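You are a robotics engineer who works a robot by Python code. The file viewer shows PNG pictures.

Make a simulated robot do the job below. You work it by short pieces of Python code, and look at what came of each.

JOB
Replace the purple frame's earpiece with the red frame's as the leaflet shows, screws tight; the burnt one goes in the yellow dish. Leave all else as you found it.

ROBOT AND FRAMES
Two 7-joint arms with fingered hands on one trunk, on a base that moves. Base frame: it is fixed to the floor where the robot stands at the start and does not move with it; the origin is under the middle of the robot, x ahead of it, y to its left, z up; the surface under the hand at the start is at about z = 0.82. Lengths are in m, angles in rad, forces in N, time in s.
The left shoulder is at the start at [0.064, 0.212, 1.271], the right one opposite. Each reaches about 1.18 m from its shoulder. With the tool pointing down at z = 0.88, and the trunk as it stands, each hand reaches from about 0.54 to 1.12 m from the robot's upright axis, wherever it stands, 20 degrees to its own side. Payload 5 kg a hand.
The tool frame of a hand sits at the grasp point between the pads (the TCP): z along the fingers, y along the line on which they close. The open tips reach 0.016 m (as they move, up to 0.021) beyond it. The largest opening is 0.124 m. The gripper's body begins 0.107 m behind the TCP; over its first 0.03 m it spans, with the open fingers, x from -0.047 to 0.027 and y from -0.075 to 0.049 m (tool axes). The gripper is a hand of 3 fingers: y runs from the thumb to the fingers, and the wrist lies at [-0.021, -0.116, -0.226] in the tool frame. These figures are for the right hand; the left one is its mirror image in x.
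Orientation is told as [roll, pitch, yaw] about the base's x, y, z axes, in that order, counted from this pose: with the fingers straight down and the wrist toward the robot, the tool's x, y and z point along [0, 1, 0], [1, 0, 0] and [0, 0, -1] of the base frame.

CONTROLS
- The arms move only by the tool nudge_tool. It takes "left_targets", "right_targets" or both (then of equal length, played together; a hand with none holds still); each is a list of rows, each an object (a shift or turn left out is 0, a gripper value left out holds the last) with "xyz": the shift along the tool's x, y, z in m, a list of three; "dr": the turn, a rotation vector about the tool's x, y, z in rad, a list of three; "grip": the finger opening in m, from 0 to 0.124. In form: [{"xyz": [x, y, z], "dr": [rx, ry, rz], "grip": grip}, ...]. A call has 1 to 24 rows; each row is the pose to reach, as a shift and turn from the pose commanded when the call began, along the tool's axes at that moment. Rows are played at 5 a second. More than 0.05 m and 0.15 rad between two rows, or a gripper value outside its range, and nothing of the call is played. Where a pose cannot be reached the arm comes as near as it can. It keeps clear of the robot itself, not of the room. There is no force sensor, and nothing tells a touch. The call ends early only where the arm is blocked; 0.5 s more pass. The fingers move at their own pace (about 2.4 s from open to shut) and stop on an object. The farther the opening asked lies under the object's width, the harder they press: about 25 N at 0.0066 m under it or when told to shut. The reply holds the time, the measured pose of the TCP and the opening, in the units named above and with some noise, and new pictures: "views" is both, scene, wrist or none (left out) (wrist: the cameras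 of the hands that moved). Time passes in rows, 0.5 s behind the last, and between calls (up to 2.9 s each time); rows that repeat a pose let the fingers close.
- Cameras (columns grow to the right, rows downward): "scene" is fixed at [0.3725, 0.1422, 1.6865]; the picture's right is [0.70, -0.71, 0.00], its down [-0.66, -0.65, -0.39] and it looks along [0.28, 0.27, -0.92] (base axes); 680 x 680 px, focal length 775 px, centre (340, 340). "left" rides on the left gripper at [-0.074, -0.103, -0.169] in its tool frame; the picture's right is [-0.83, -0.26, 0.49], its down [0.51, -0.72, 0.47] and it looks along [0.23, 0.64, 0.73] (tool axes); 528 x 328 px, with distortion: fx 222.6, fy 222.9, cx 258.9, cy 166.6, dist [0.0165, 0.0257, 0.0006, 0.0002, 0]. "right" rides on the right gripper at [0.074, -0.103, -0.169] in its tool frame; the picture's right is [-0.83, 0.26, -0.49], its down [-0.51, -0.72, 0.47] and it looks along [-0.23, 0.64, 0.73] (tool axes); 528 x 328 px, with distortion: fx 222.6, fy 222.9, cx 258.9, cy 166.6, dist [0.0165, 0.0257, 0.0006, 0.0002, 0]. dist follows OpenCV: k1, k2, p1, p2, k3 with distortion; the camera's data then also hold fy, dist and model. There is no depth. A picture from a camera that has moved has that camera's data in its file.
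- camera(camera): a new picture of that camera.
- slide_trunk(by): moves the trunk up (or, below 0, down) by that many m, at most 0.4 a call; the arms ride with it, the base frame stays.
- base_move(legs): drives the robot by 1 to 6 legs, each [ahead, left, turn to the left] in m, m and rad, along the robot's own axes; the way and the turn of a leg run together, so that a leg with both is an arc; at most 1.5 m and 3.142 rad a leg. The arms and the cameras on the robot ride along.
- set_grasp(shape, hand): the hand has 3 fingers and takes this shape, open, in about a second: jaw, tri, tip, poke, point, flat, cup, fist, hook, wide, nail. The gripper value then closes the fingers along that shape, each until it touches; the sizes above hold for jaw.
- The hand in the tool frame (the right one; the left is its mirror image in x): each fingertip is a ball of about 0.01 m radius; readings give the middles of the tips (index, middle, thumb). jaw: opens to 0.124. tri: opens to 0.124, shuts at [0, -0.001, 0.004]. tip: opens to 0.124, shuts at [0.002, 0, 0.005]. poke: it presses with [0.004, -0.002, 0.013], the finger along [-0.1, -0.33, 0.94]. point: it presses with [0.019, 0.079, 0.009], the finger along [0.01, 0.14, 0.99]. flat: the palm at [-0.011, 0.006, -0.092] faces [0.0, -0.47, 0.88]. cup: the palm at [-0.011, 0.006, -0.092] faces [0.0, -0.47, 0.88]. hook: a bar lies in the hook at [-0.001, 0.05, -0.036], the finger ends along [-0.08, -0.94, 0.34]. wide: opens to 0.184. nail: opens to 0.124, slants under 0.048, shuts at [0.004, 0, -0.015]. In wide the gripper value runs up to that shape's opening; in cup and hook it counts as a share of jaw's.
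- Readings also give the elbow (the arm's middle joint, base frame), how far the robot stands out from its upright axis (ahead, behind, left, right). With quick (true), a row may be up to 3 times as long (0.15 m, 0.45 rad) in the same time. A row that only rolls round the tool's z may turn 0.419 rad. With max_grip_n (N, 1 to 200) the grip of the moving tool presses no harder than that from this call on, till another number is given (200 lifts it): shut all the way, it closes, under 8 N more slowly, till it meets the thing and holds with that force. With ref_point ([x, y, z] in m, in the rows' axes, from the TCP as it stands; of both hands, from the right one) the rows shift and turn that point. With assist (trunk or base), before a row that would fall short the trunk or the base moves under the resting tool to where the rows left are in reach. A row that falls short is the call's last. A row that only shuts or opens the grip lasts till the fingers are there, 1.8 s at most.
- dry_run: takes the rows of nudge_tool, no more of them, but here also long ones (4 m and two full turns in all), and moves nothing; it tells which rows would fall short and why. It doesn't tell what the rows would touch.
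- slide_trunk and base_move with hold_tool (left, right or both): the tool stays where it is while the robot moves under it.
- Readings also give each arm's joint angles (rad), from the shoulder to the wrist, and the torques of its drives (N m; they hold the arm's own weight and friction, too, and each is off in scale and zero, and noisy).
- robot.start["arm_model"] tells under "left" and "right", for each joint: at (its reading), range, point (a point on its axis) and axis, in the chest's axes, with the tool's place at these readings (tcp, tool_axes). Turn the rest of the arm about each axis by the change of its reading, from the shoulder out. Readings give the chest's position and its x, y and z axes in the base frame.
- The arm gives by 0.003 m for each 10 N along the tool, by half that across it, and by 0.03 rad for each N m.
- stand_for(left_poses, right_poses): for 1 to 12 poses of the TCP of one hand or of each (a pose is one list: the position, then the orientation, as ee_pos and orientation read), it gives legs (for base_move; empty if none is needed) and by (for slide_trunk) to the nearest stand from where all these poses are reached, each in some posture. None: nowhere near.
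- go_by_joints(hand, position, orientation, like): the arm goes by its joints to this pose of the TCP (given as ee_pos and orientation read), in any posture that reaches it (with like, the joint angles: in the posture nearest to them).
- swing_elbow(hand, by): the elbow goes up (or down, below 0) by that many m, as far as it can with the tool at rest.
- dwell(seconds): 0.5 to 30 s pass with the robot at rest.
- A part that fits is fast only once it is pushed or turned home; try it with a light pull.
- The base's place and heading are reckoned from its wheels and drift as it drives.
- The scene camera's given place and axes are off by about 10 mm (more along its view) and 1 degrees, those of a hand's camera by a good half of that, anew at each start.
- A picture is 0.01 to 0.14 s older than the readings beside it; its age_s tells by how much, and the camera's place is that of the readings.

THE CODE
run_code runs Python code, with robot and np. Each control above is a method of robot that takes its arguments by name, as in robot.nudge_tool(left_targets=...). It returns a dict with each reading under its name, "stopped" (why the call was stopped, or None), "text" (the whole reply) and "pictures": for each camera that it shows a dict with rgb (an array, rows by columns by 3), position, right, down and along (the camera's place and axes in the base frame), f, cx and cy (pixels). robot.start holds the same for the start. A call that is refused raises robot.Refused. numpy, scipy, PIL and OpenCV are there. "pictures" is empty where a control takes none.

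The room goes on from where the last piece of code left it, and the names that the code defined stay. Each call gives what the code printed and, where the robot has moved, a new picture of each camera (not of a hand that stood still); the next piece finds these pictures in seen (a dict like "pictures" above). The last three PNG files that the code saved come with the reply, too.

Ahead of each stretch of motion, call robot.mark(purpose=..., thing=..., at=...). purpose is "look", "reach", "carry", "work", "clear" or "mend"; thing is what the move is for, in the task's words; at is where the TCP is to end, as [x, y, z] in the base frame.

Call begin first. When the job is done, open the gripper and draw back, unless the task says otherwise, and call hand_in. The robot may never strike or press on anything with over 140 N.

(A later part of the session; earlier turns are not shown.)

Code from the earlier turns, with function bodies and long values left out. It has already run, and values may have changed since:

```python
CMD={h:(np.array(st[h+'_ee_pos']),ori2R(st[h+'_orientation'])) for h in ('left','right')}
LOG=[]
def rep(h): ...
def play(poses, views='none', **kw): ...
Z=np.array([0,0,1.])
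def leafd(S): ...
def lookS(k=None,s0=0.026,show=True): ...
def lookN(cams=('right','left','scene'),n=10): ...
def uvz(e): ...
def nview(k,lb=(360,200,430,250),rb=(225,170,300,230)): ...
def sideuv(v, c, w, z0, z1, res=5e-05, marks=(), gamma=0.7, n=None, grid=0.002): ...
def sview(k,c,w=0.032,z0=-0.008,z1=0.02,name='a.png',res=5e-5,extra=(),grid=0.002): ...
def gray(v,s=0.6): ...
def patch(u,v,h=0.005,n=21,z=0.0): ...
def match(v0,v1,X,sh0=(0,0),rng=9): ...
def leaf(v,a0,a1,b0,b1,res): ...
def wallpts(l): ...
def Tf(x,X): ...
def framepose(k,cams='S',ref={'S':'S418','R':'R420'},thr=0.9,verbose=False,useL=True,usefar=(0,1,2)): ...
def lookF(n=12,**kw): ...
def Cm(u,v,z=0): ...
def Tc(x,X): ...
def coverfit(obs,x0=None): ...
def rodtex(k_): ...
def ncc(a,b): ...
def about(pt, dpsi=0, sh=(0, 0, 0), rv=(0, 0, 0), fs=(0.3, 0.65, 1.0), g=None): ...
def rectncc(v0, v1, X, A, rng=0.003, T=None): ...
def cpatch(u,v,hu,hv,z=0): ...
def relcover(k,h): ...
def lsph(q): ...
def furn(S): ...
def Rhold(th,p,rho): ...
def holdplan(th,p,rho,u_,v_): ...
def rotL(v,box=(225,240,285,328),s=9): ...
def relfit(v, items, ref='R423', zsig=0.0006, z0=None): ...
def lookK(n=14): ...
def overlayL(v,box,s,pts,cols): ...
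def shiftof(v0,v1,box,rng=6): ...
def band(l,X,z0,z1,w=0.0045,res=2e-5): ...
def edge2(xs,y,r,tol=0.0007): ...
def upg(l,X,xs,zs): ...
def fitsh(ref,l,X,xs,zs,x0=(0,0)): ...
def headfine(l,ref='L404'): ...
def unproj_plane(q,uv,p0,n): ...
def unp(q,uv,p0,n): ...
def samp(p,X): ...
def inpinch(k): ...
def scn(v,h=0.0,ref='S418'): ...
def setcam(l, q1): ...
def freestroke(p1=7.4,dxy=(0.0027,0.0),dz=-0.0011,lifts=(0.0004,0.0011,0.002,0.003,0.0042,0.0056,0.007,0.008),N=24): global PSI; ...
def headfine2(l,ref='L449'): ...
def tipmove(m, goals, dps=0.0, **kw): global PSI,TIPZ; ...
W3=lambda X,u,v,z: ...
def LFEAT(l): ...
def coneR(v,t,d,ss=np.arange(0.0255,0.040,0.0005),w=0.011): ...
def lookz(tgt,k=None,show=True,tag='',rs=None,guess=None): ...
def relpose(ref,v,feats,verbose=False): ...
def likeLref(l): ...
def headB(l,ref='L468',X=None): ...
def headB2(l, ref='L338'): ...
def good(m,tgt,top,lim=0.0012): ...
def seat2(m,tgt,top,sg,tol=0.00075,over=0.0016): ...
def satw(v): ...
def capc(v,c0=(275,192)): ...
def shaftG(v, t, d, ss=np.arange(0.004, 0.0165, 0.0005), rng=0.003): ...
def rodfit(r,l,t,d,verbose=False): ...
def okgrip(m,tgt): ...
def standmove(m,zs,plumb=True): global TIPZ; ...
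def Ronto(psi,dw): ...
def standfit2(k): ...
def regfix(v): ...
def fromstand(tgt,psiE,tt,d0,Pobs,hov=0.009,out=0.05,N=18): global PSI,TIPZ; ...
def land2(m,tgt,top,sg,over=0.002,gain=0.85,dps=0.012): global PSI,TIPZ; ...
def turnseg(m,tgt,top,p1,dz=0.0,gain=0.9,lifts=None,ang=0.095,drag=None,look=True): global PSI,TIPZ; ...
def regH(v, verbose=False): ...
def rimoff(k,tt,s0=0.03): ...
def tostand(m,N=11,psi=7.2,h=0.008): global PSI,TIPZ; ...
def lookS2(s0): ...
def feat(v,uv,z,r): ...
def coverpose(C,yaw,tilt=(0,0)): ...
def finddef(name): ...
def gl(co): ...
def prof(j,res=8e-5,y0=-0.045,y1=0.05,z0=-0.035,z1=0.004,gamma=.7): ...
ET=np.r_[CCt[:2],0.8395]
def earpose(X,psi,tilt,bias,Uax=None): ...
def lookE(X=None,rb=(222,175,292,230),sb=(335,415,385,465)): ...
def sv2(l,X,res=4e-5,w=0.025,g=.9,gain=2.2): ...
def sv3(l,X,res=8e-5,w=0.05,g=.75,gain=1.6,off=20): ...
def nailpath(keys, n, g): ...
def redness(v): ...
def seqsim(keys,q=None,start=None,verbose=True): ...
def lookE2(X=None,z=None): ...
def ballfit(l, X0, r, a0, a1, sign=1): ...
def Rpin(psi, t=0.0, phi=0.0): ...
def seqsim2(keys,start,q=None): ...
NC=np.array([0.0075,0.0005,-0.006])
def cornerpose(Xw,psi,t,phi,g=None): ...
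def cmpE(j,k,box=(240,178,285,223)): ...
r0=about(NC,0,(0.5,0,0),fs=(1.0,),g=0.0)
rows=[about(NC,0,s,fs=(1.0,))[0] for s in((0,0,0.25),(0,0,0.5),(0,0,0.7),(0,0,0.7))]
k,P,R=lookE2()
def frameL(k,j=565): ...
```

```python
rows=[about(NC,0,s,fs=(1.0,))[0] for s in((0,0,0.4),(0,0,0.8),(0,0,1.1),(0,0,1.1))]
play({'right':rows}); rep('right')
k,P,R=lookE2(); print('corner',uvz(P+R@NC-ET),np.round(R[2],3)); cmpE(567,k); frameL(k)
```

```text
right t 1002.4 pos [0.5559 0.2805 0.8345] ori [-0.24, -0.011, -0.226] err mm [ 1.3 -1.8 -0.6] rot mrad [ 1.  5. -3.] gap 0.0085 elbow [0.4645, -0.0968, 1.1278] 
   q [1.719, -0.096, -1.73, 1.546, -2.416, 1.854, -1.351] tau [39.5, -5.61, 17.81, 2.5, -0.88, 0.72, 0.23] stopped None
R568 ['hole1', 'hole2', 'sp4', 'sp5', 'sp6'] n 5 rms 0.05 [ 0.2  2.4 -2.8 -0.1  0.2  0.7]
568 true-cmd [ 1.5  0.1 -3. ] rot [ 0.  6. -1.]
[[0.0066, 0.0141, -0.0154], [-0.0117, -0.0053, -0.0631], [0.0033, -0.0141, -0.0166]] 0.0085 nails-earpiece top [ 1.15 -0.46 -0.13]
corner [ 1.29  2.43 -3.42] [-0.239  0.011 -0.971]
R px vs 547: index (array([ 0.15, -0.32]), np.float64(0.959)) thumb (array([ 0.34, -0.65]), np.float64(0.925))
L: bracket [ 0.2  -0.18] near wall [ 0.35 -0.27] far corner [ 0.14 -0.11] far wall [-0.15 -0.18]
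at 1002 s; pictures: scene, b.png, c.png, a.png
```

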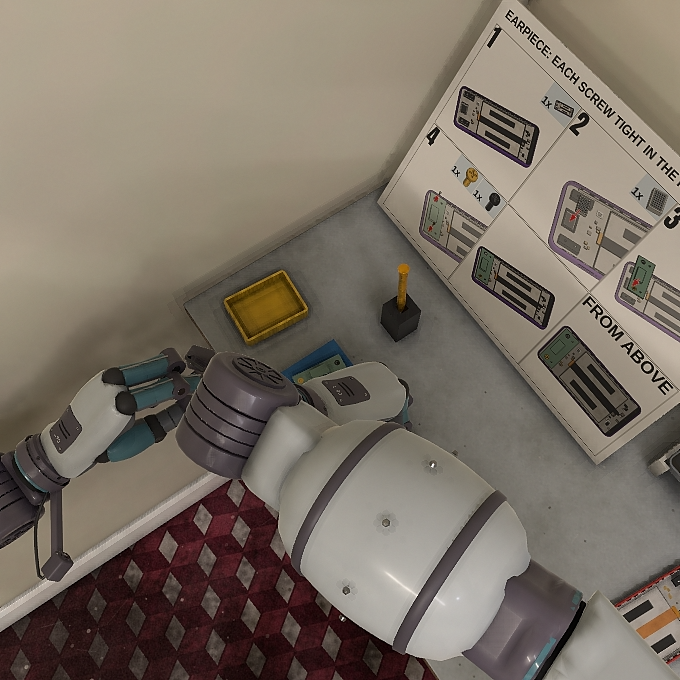

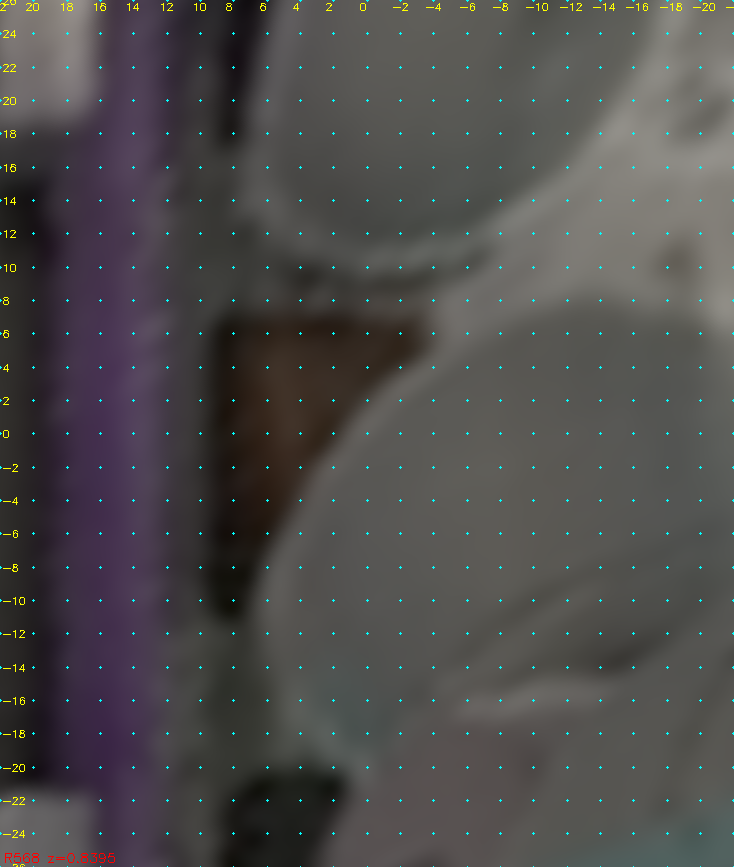

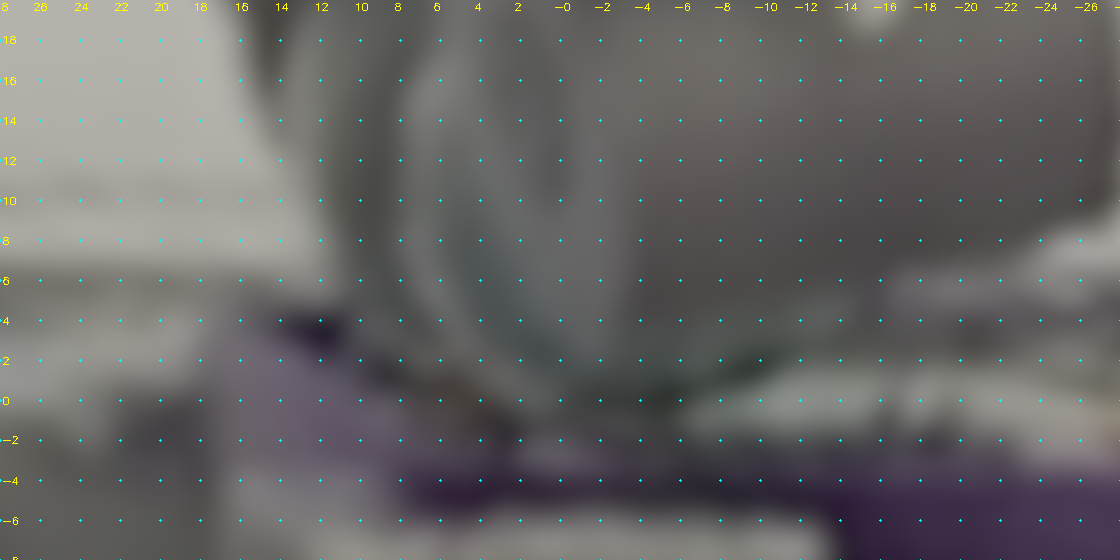

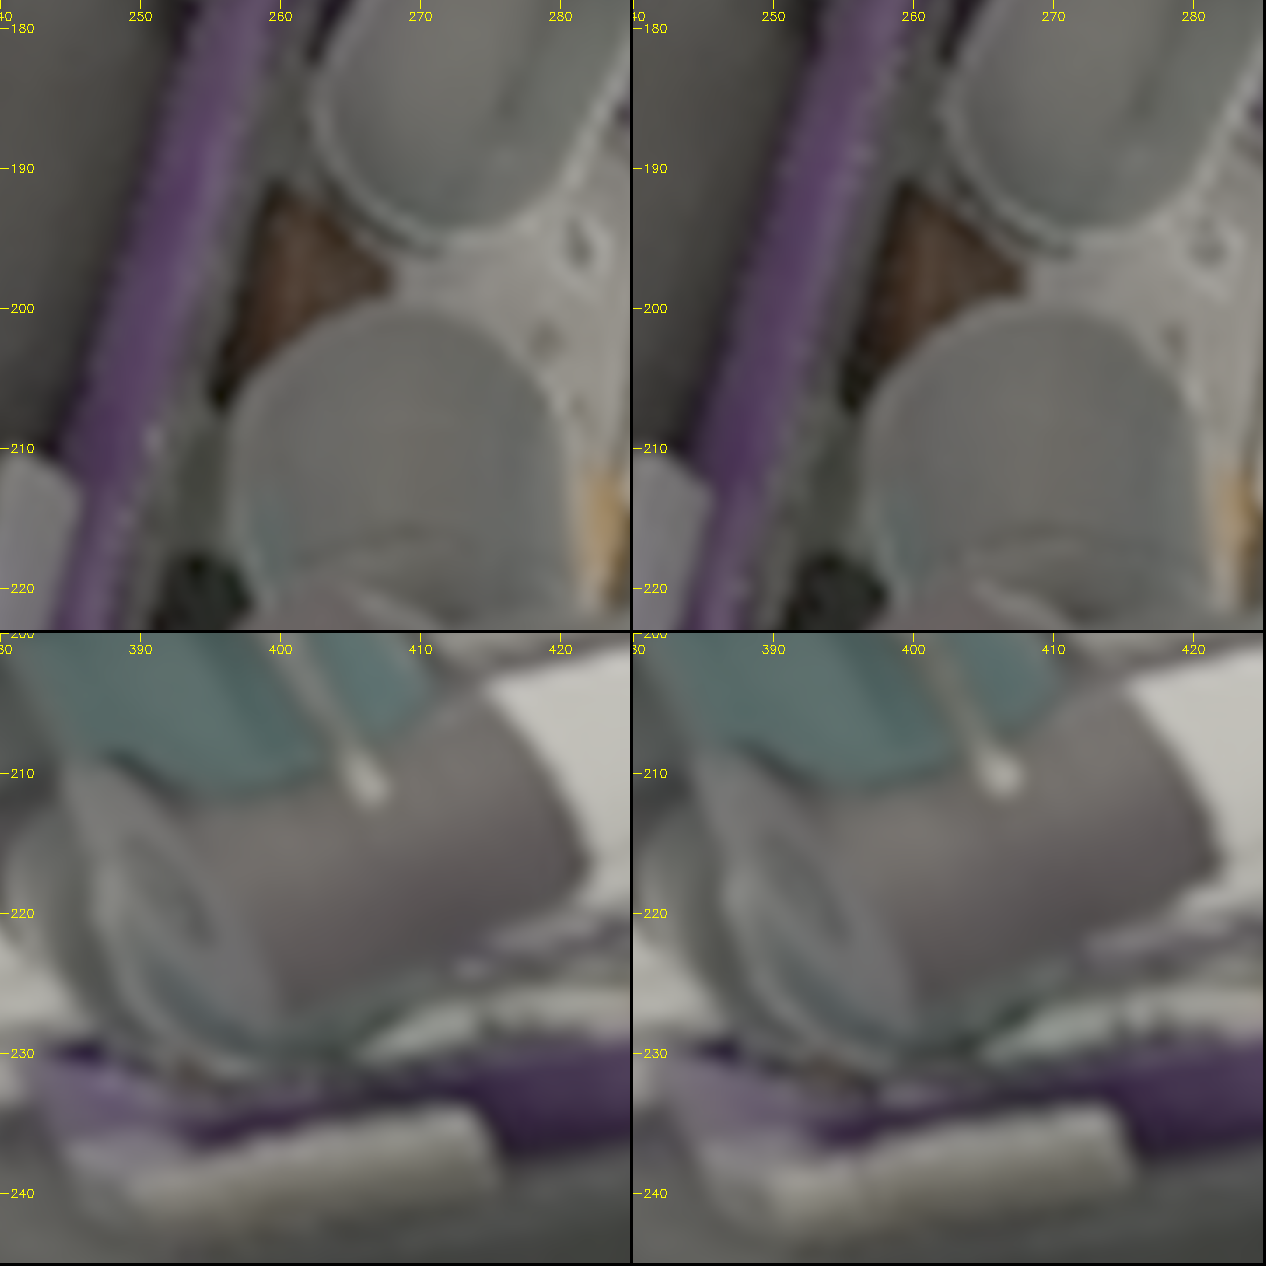

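```python
rows=[about(NC,0,s,fs=(1.0,))[0] for s in((0,0,0.25),(0,0,0.5),(0,0,0.7),(0,0,0.7))]
play({'right':rows}); rep('right')
k,P,R=lookE2(); print('corner',uvz(P+R@NC-ET),np.round(R[2],3)); cmpE(568,k); frameL(k)
```

```text
right t 1003.4 pos [0.5546 0.2805 0.8357] ori [-0.24, -0.011, -0.226] err mm [ 0.  -1.8 -0.1] rot mrad [ 1.  5. -3.] gap 0.008 elbow [0.4676, -0.0978, 1.1279] 
   q [1.721, -0.096, -1.728, 1.548, -2.414, 1.855, -1.351] tau [38.11, -4.65, 17.64, 1.85, -0.95, 0.83, 0.3] stopped None
R569 ['hole1', 'hole2', 'sp4', 'sp6'] n 4 rms 0.12 [ 0.5  2.8 -2.8 -0.2  0.1  0.7]
569 true-cmd [ 1.4  0.1 -2.4] rot [ 0.  6. -2.]
[[0.0066, 0.0141, -0.0154], [-0.0117, -0.0053, -0.0631], [0.0033, -0.0141, -0.0166]] 0.008 nails-earpiece top [ 1.05 -0.5   1.18]
corner [ 1.2  2.4 -2.1] [-0.238  0.011 -0.971]
R px vs 547: index (array([ 0.19, -0.07]), np.float64(0.962)) thumb (array([ 0.5 , -1.36]), np.float64(0.903))
L: bracket [ 0.22 -0.12] near wall [ 0.4  -0.16] far corner [ 0.22 -0.16] far wall [-0.52 -0.17]
at 1003 s; pictures: scene, b.png, c.png, a.png
```

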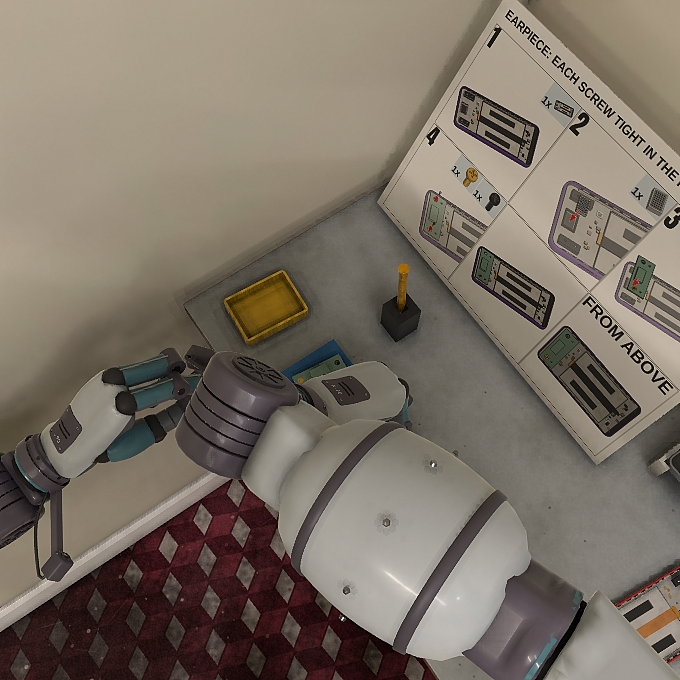

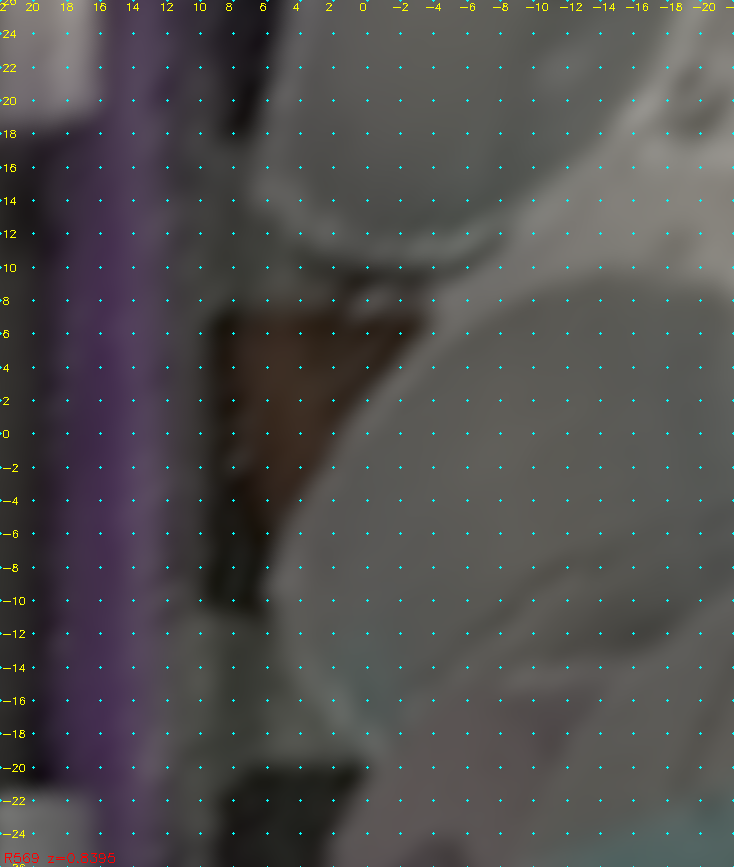

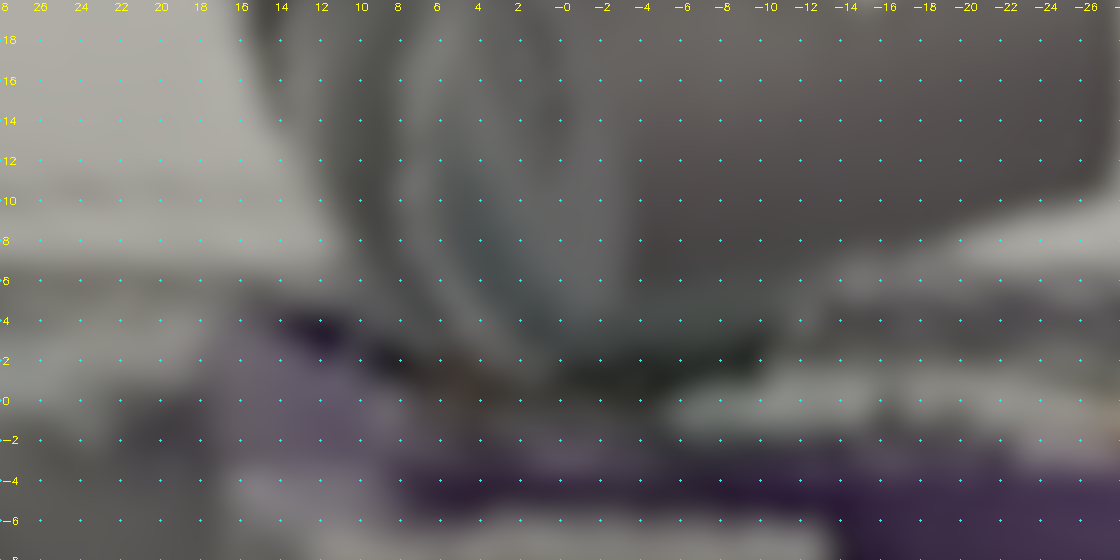

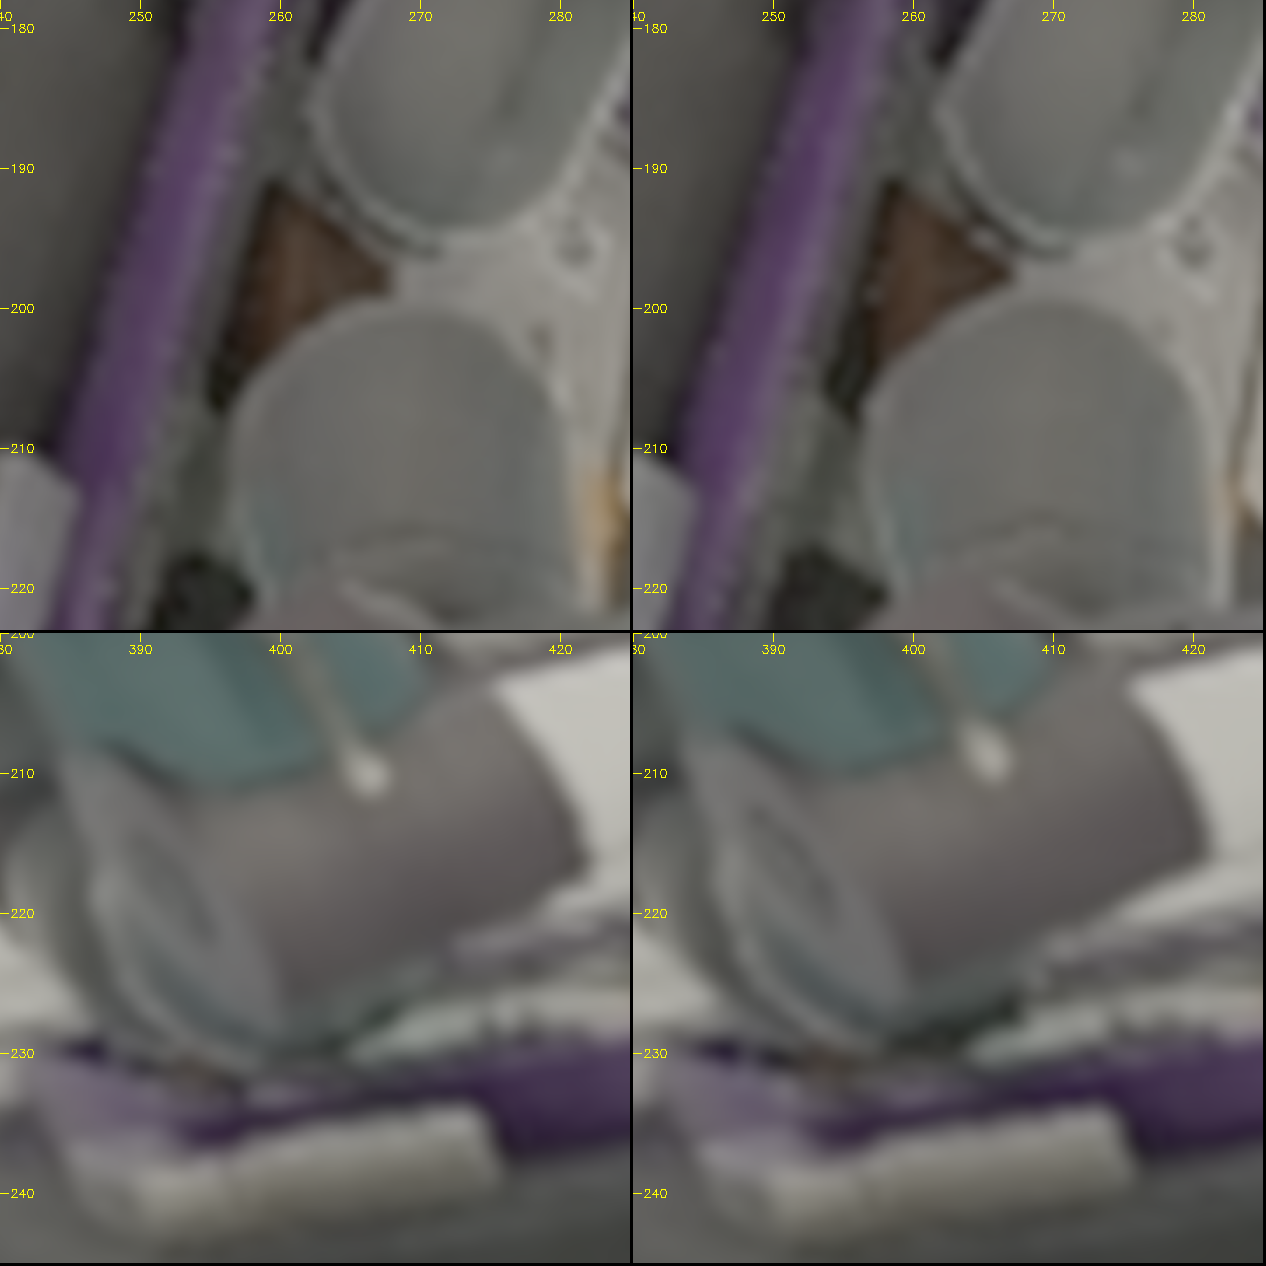

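```python
rows=[about(NC,0,s,fs=(1.0,))[0] for s in((0,0,-1.4),(-0.1,0,-2.4),(-0.2,0,-3.2),(-0.3,0,-3.6))]
play({'right':rows}); rep('right')
k,P,R=lookE2(); print('corner',uvz(P+R@NC-ET),np.round(R[2],3)); cmpE(565,k); frameL(k)
```

```text
right t 1004.3 pos [0.5571 0.2796 0.8335] ori [-0.239, -0.012, -0.226] err mm [ 2.8 -2.8  1.3] rot mrad [ 2.  4. -3.] gap 0.0077 elbow [0.4644, -0.099, 1.1233] 
   q [1.719, -0.096, -1.731, 1.545, -2.417, 1.852, -1.351] tau [37.28, -4.17, 15.63, 2.44, -0.53, 0.43, 0.38] stopped None
R570 ['hole1', 'hole2', 'sp4', 'sp5', 'sp6'] n 5 rms 0.09 [ 0.4  2.8 -2.9 -0.1  0.2  0.4]
570 true-cmd [ 2.5 -0.2 -0.4] rot [ 1.  4. -2.]
[[0.0061, 0.0127, -0.0148], [-0.0117, -0.0053, -0.0631], [0.0034, -0.0153, -0.0153]] 0.0077 nails-earpiece top [ 1.9  -0.53 -0.37]
corner [ 2.05  2.37 -3.65] [-0.237  0.012 -0.971]
R px vs 547: index (array([0.16, 0.13]), np.float64(0.963)) thumb (array([-0.08, -0.  ]), np.float64(0.941))
L: bracket [ 0.14 -0.06] near wall [-0.04 -0.12] far corner [-0.05 -0.1 ] far wall [-0.67 -0.04]
at 1004 s; pictures: scene, b.png, c.png, a.png
```

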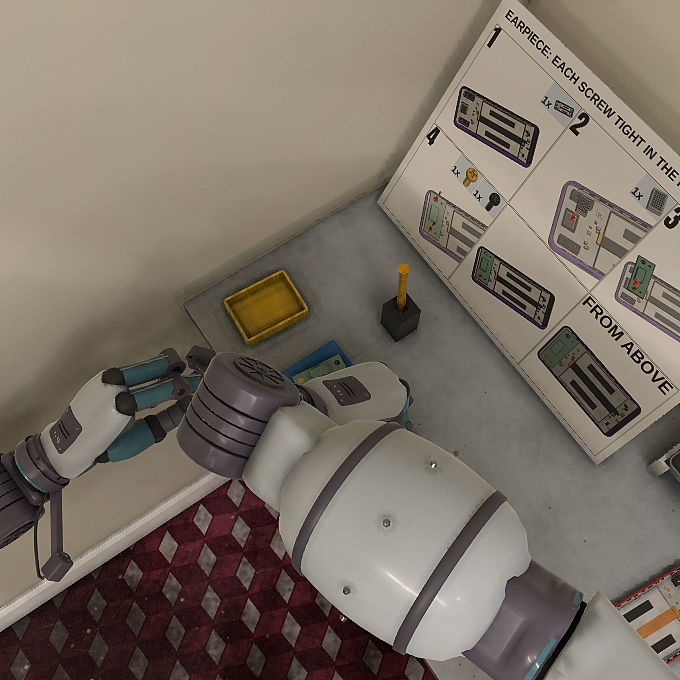

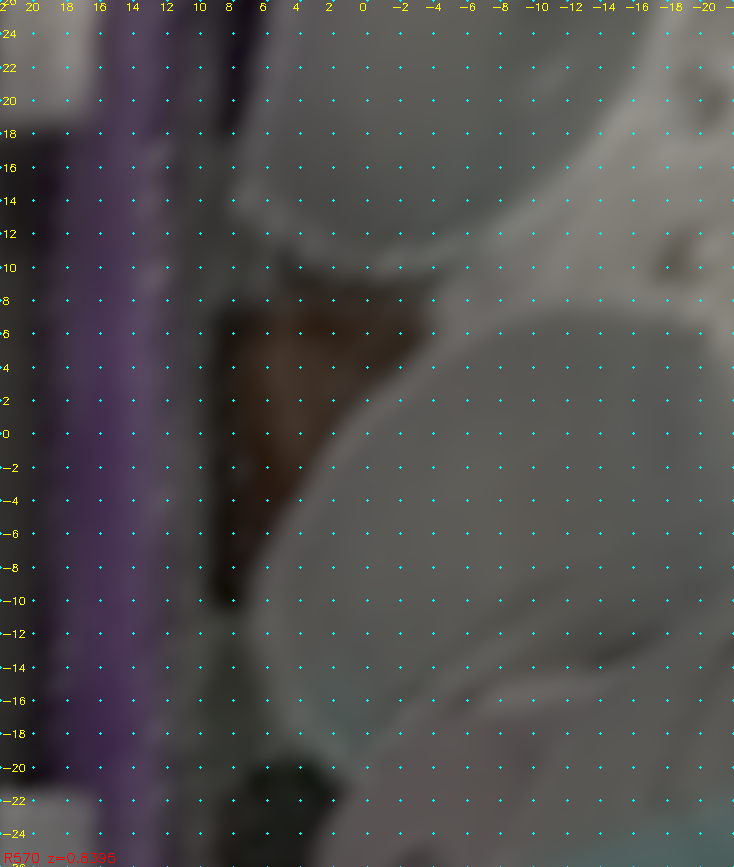

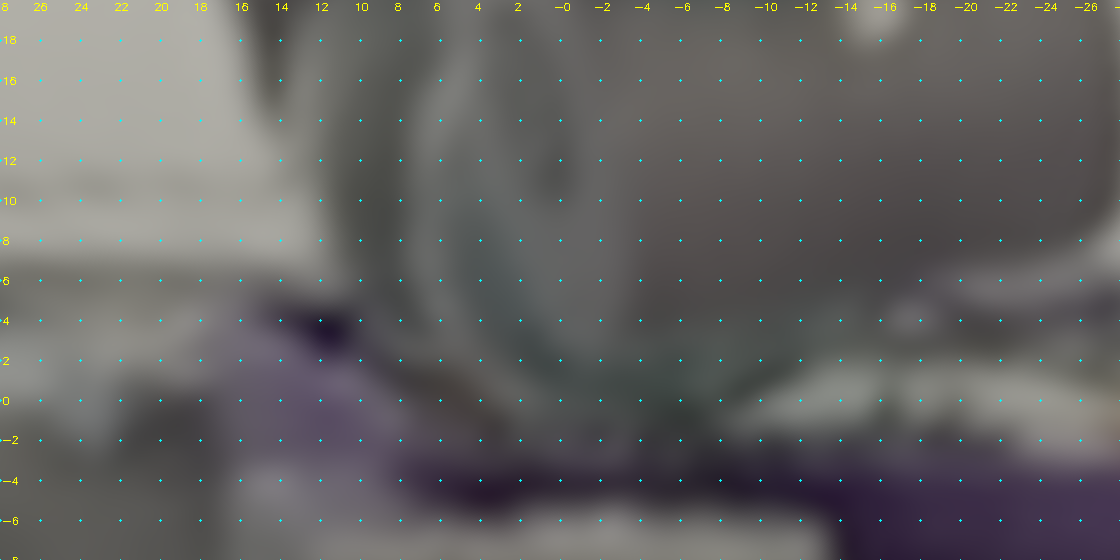

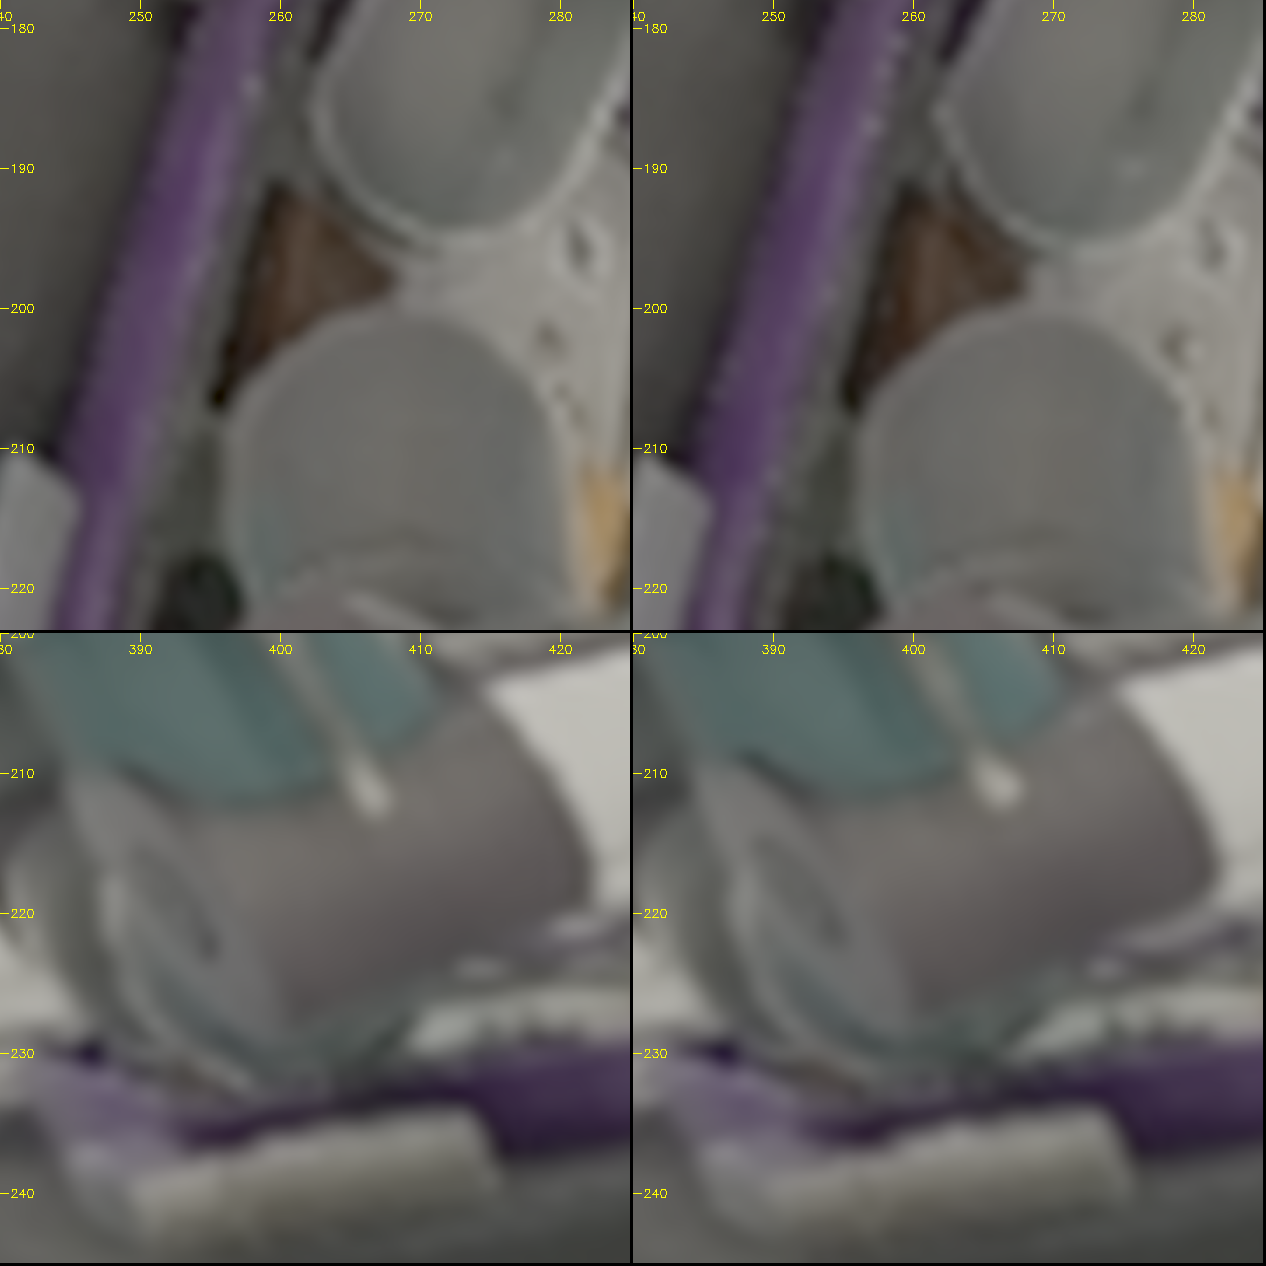

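```python
robot.mark(purpose='work',thing='burnt earpiece',at=[round(float(x),4) for x in CMD['right'][0]])
P0_,R0__=CMD['right']
play({'right':[(P0_,R0__,0.0)]},max_grip_n=5)
k,P,R=lookE2(); print('corner',uvz(P+R@NC-ET)); cmpE(570,k); frameL(k)
```

```text
R571 ['hole1', 'hole2', 'sp1', 'sp4', 'sp5', 'sp6'] n 6 rms 0.09 [ 0.2  2.9 -3.1  0.2  0.3  1.4]
571 true-cmd [ 2.5 -0.5 -0.7] rot [ 2.  4. -2.]
[[0.0061, 0.0127, -0.0148], [-0.0114, -0.0034, -0.0667], [0.0034, -0.0153, -0.0153]] 0.0081 nails-earpiece top [ 1.89 -0.85 -0.74]
corner [ 2.04  2.05 -4.02]
R px vs 547: index (array([-0.14, -0.43]), np.float64(0.944)) thumb (array([-0.25, -0.24]), np.float64(0.933))
L: bracket [-0.13  0.1 ] near wall [-0.31 -0.12] far corner [-0.9  -0.29] far wall [-1.16  0.06]
at 1005 s; pictures: scene, b.png, c.png, a.png
```

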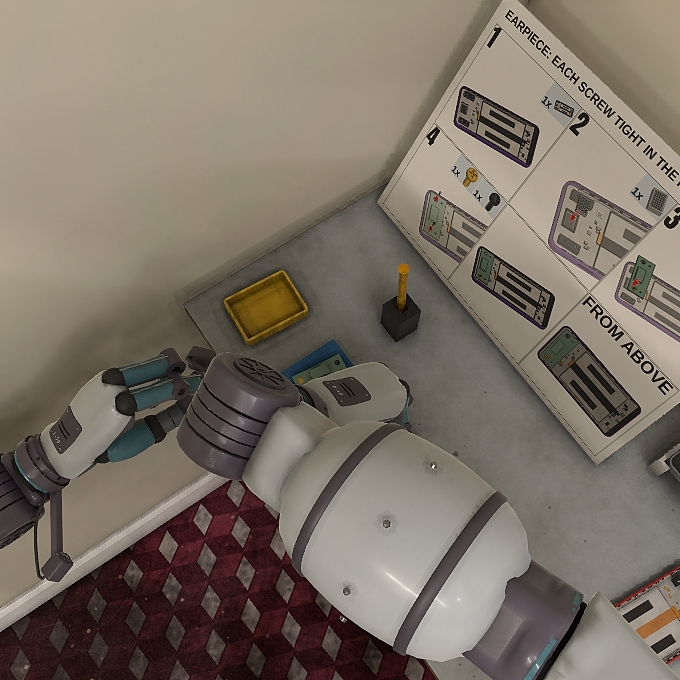

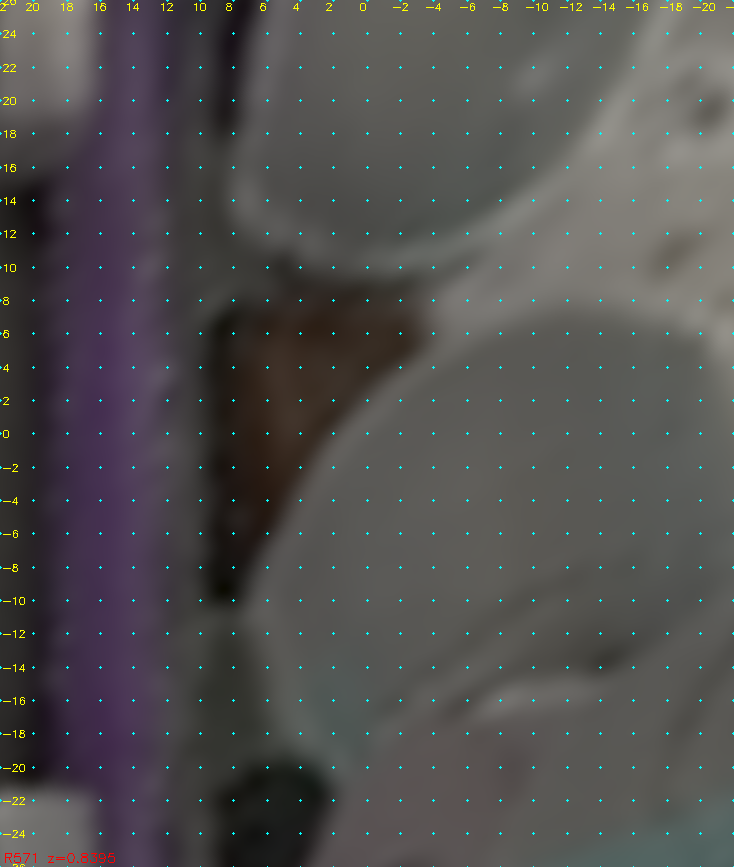

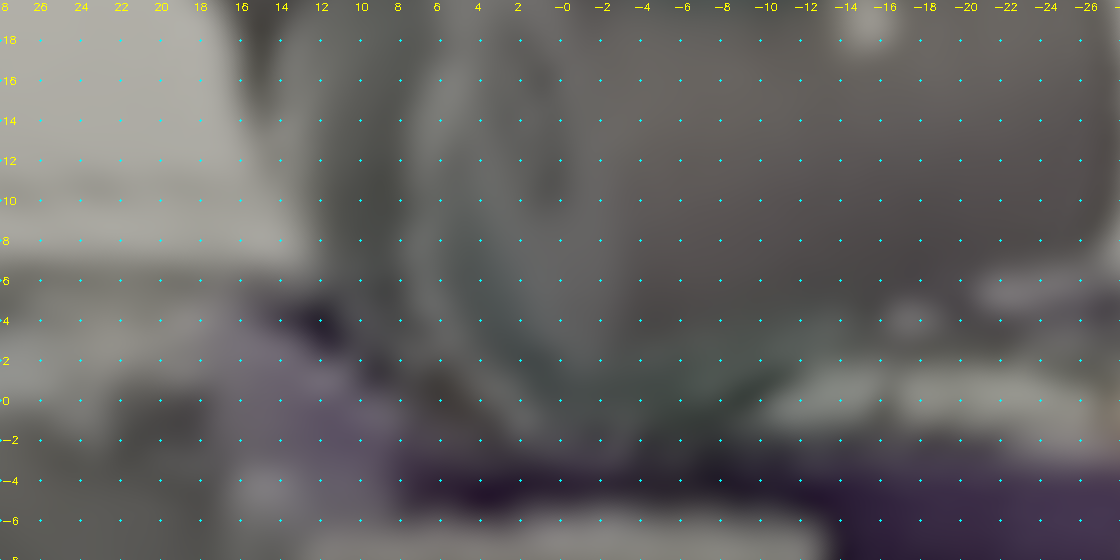

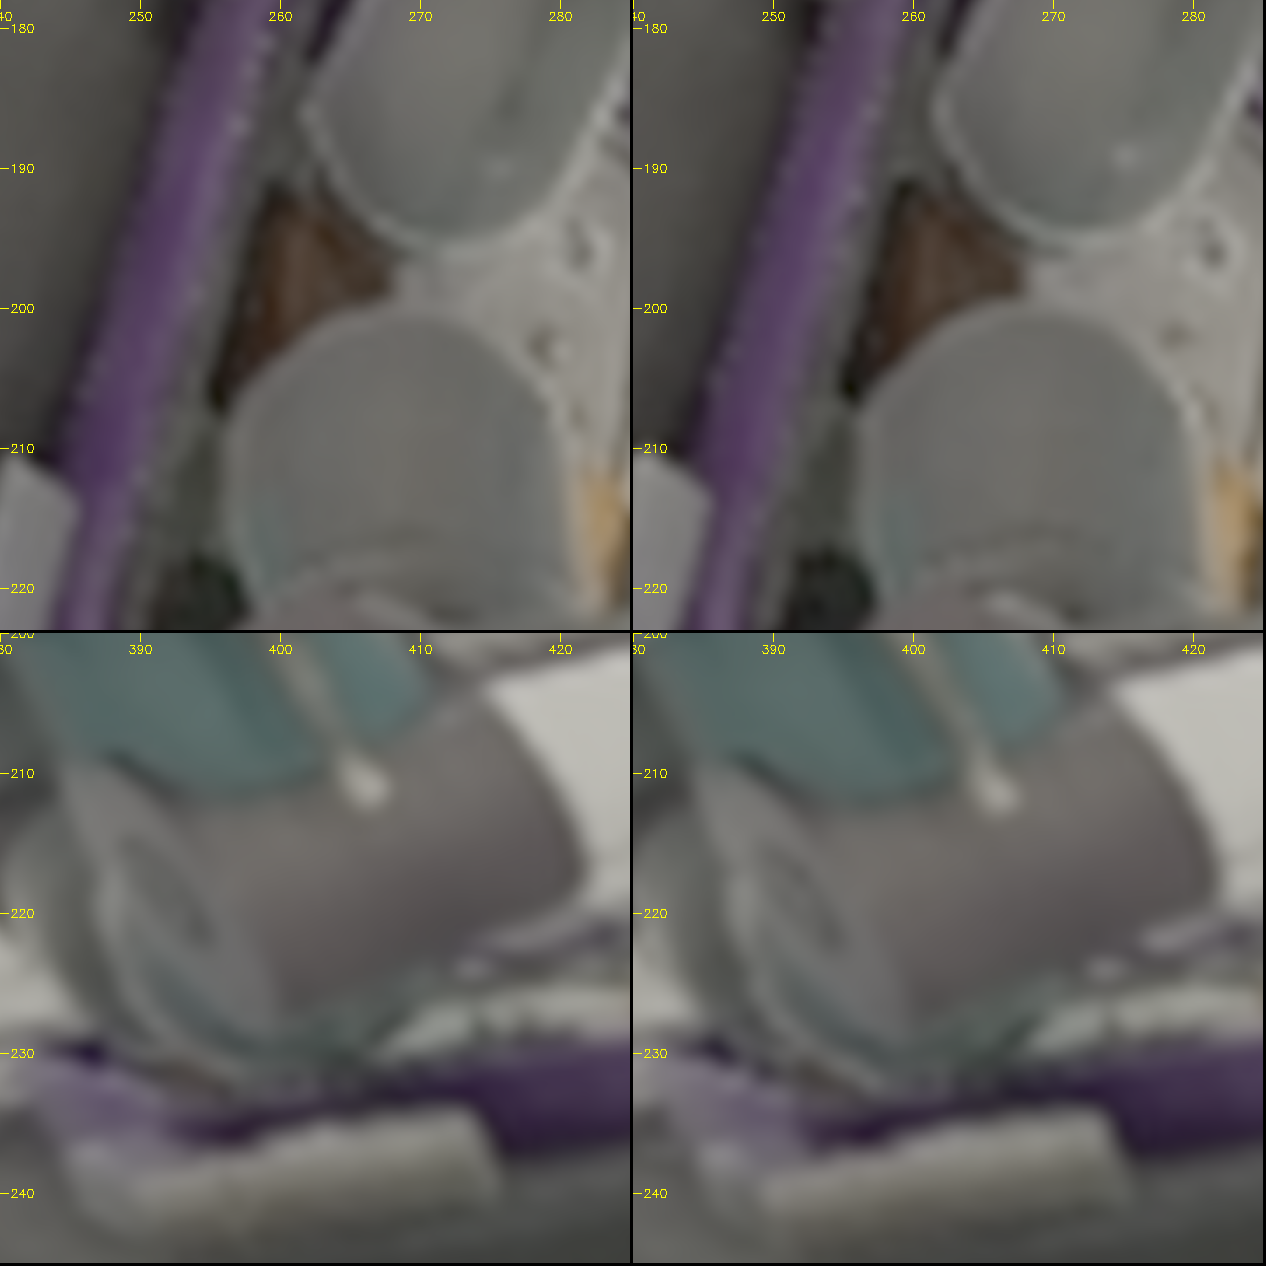

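```python
g=[]
for i in range(8):
    r=robot.camera(camera='right'); g.append(r.get('right_finger_gap'))
print(g, r.keys())
for L_ in LOG[-14:]: print(L_['t'],L_.get('right_finger_gap'),L_.get('right_fingertips'),L_.get('right_joint torques') or [v for k_,v in L_.items() if 'torq' in k_ and 'right' in k_])
```

```text
[None, None, None, None, None, None, None, None] dict_keys(['stopped', 'text', 'taken', 'pictures'])
973.0 0.0108 [[0.005, 0.0162, -0.0143], [-0.0118, -0.0048, -0.0567], [0.0032, -0.0163, -0.0166]] [38.54, -5.28, 17.94, 3.44, -0.96, 0.91, 0.17]
974.2 0.0122 [[0.0054, 0.0154, -0.0151], [-0.0118, -0.0048, -0.0567], [0.0029, -0.0169, -0.0162]] [34.7, -5.43, 14.71, 3.12, 0.23, -0.22, 0.2]
975.4 0.0115 [[0.0047, 0.0162, -0.0137], [-0.0118, -0.0048, -0.0567], [0.0029, -0.0169, -0.0162]] [34.81, -5.3, 16.04, 2.38, -0.14, -0.02, 0.39]
976.7 0.0137 [[0.005, 0.0171, -0.0145], [-0.0118, -0.0048, -0.0567], [0.0029, -0.0169, -0.0162]] [36.8, -4.6, 15.03, 2.44, -0.21, 0.69, 0.39]
978.3 0.0054 [[0.0053, 0.013, -0.0154], [-0.0125, -0.0047, -0.0622], [0.0025, -0.009, -0.0186]] [34.5, -4.84, 14.57, 2.44, 0.05, 0.31, 0.23]
979.9 0.0105 [[0.0052, 0.0152, -0.0138], [-0.0129, -0.0052, -0.0573], [0.0021, -0.0158, -0.0164]] [36.92, -4.4, 16.06, 2.54, -0.5, 0.67, 0.36]
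980.5 0.0105 [[0.0052, 0.0152, -0.0155], [-0.0129, -0.0052, -0.0573], [0.0021, -0.0158, -0.0164]] [36.25, -2.51, 14.89, 1.35, -0.68, 0.35, 0.29]
981.9 0.0094 [[0.0066, 0.0141, -0.0154], [-0.0117, -0.0053, -0.0631], [0.0036, -0.0142, -0.0154]] [36.36, -3.75, 15.64, 1.32, -0.41, 0.38, 0.34]
983.2 0.0085 [[0.0066, 0.0141, -0.0154], [-0.0117, -0.0053, -0.0631], [0.0036, -0.0142, -0.0154]] [39.05, -4.56, 17.51, 2.98, -0.55, 0.47, 0.17]
992.6 0.0085 [[0.0066, 0.0141, -0.0154], [-0.0117, -0.0053, -0.0631], [0.0025, -0.0147, -0.017]] [37.48, -4.95, 16.82, 1.82, -0.57, 0.54, 0.27]
1002.4 0.0085 [[0.0066, 0.0141, -0.0154], [-0.0117, -0.0053, -0.0631], [0.0033, -0.0141, -0.0166]] [39.5, -5.61, 17.81, 2.5, -0.88, 0.72, 0.23]
1003.4 0.008 [[0.0066, 0.0141, -0.0154], [-0.0117, -0.0053, -0.0631], [0.0033, -0.0141, -0.0166]] [38.11, -4.65, 17.64, 1.85, -0.95, 0.83, 0.3]
1004.3 0.0077 [[0.0061, 0.0127, -0.0148], [-0.0117, -0.0053, -0.0631], [0.0034, -0.0153, -0.0153]] [37.28, -4.17, 15.63, 2.44, -0.53, 0.43, 0.38]
1005.0 0.0081 [[0.0061, 0.0127, -0.0148], [-0.0114, -0.0034, -0.0667], [0.0034, -0.0153, -0.0153]] [36.46, -4.98, 16.17, 2.18, -0.3, 0.38, 0.17]
at 1005 s; pictures: none, as the robot has not moved
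```

```python
robot.mark(purpose='carry',thing='burnt earpiece',at=[round(float(x),4) for x in CMD['right'][0]+0.004*Z])
play({'right':about(NC,0,(0.4,0,3.6),fs=(0.2,0.45,0.75,1.0),g=0.0)},max_grip_n=5)
k,P,R=lookE2(); print('corner',uvz(P+R@NC-ET)); cmpE(571,k); frameL(k)
```

```text
R572 ['hole1', 'hole2', 'sp4', 'sp6'] n 4 rms 0.06 [-0.1  2.5 -2.9 -0.2  0.1  0.5]
572 true-cmd [ 2.   0.1 -2.7] rot [-1.  5. -2.]
[[0.0048, 0.013, -0.0143], [-0.012, -0.0041, -0.0692], [0.0029, -0.0149, -0.0173]] 0.0065 nails-earpiece top [ 1.72 -0.32  0.84]
corner [ 1.87  2.58 -2.45]
R px vs 547: index (array([-0.26,  0.56]), np.float64(0.915)) thumb (array([ 0.17, -0.5 ]), np.float64(0.92))
L: bracket [ 0.23 -0.06] near wall [ 0.37 -0.2 ] far corner [ 0.16 -0.07] far wall [-0.6  -0.09]
at 1006 s; pictures: scene, b.png, c.png, a.png
```

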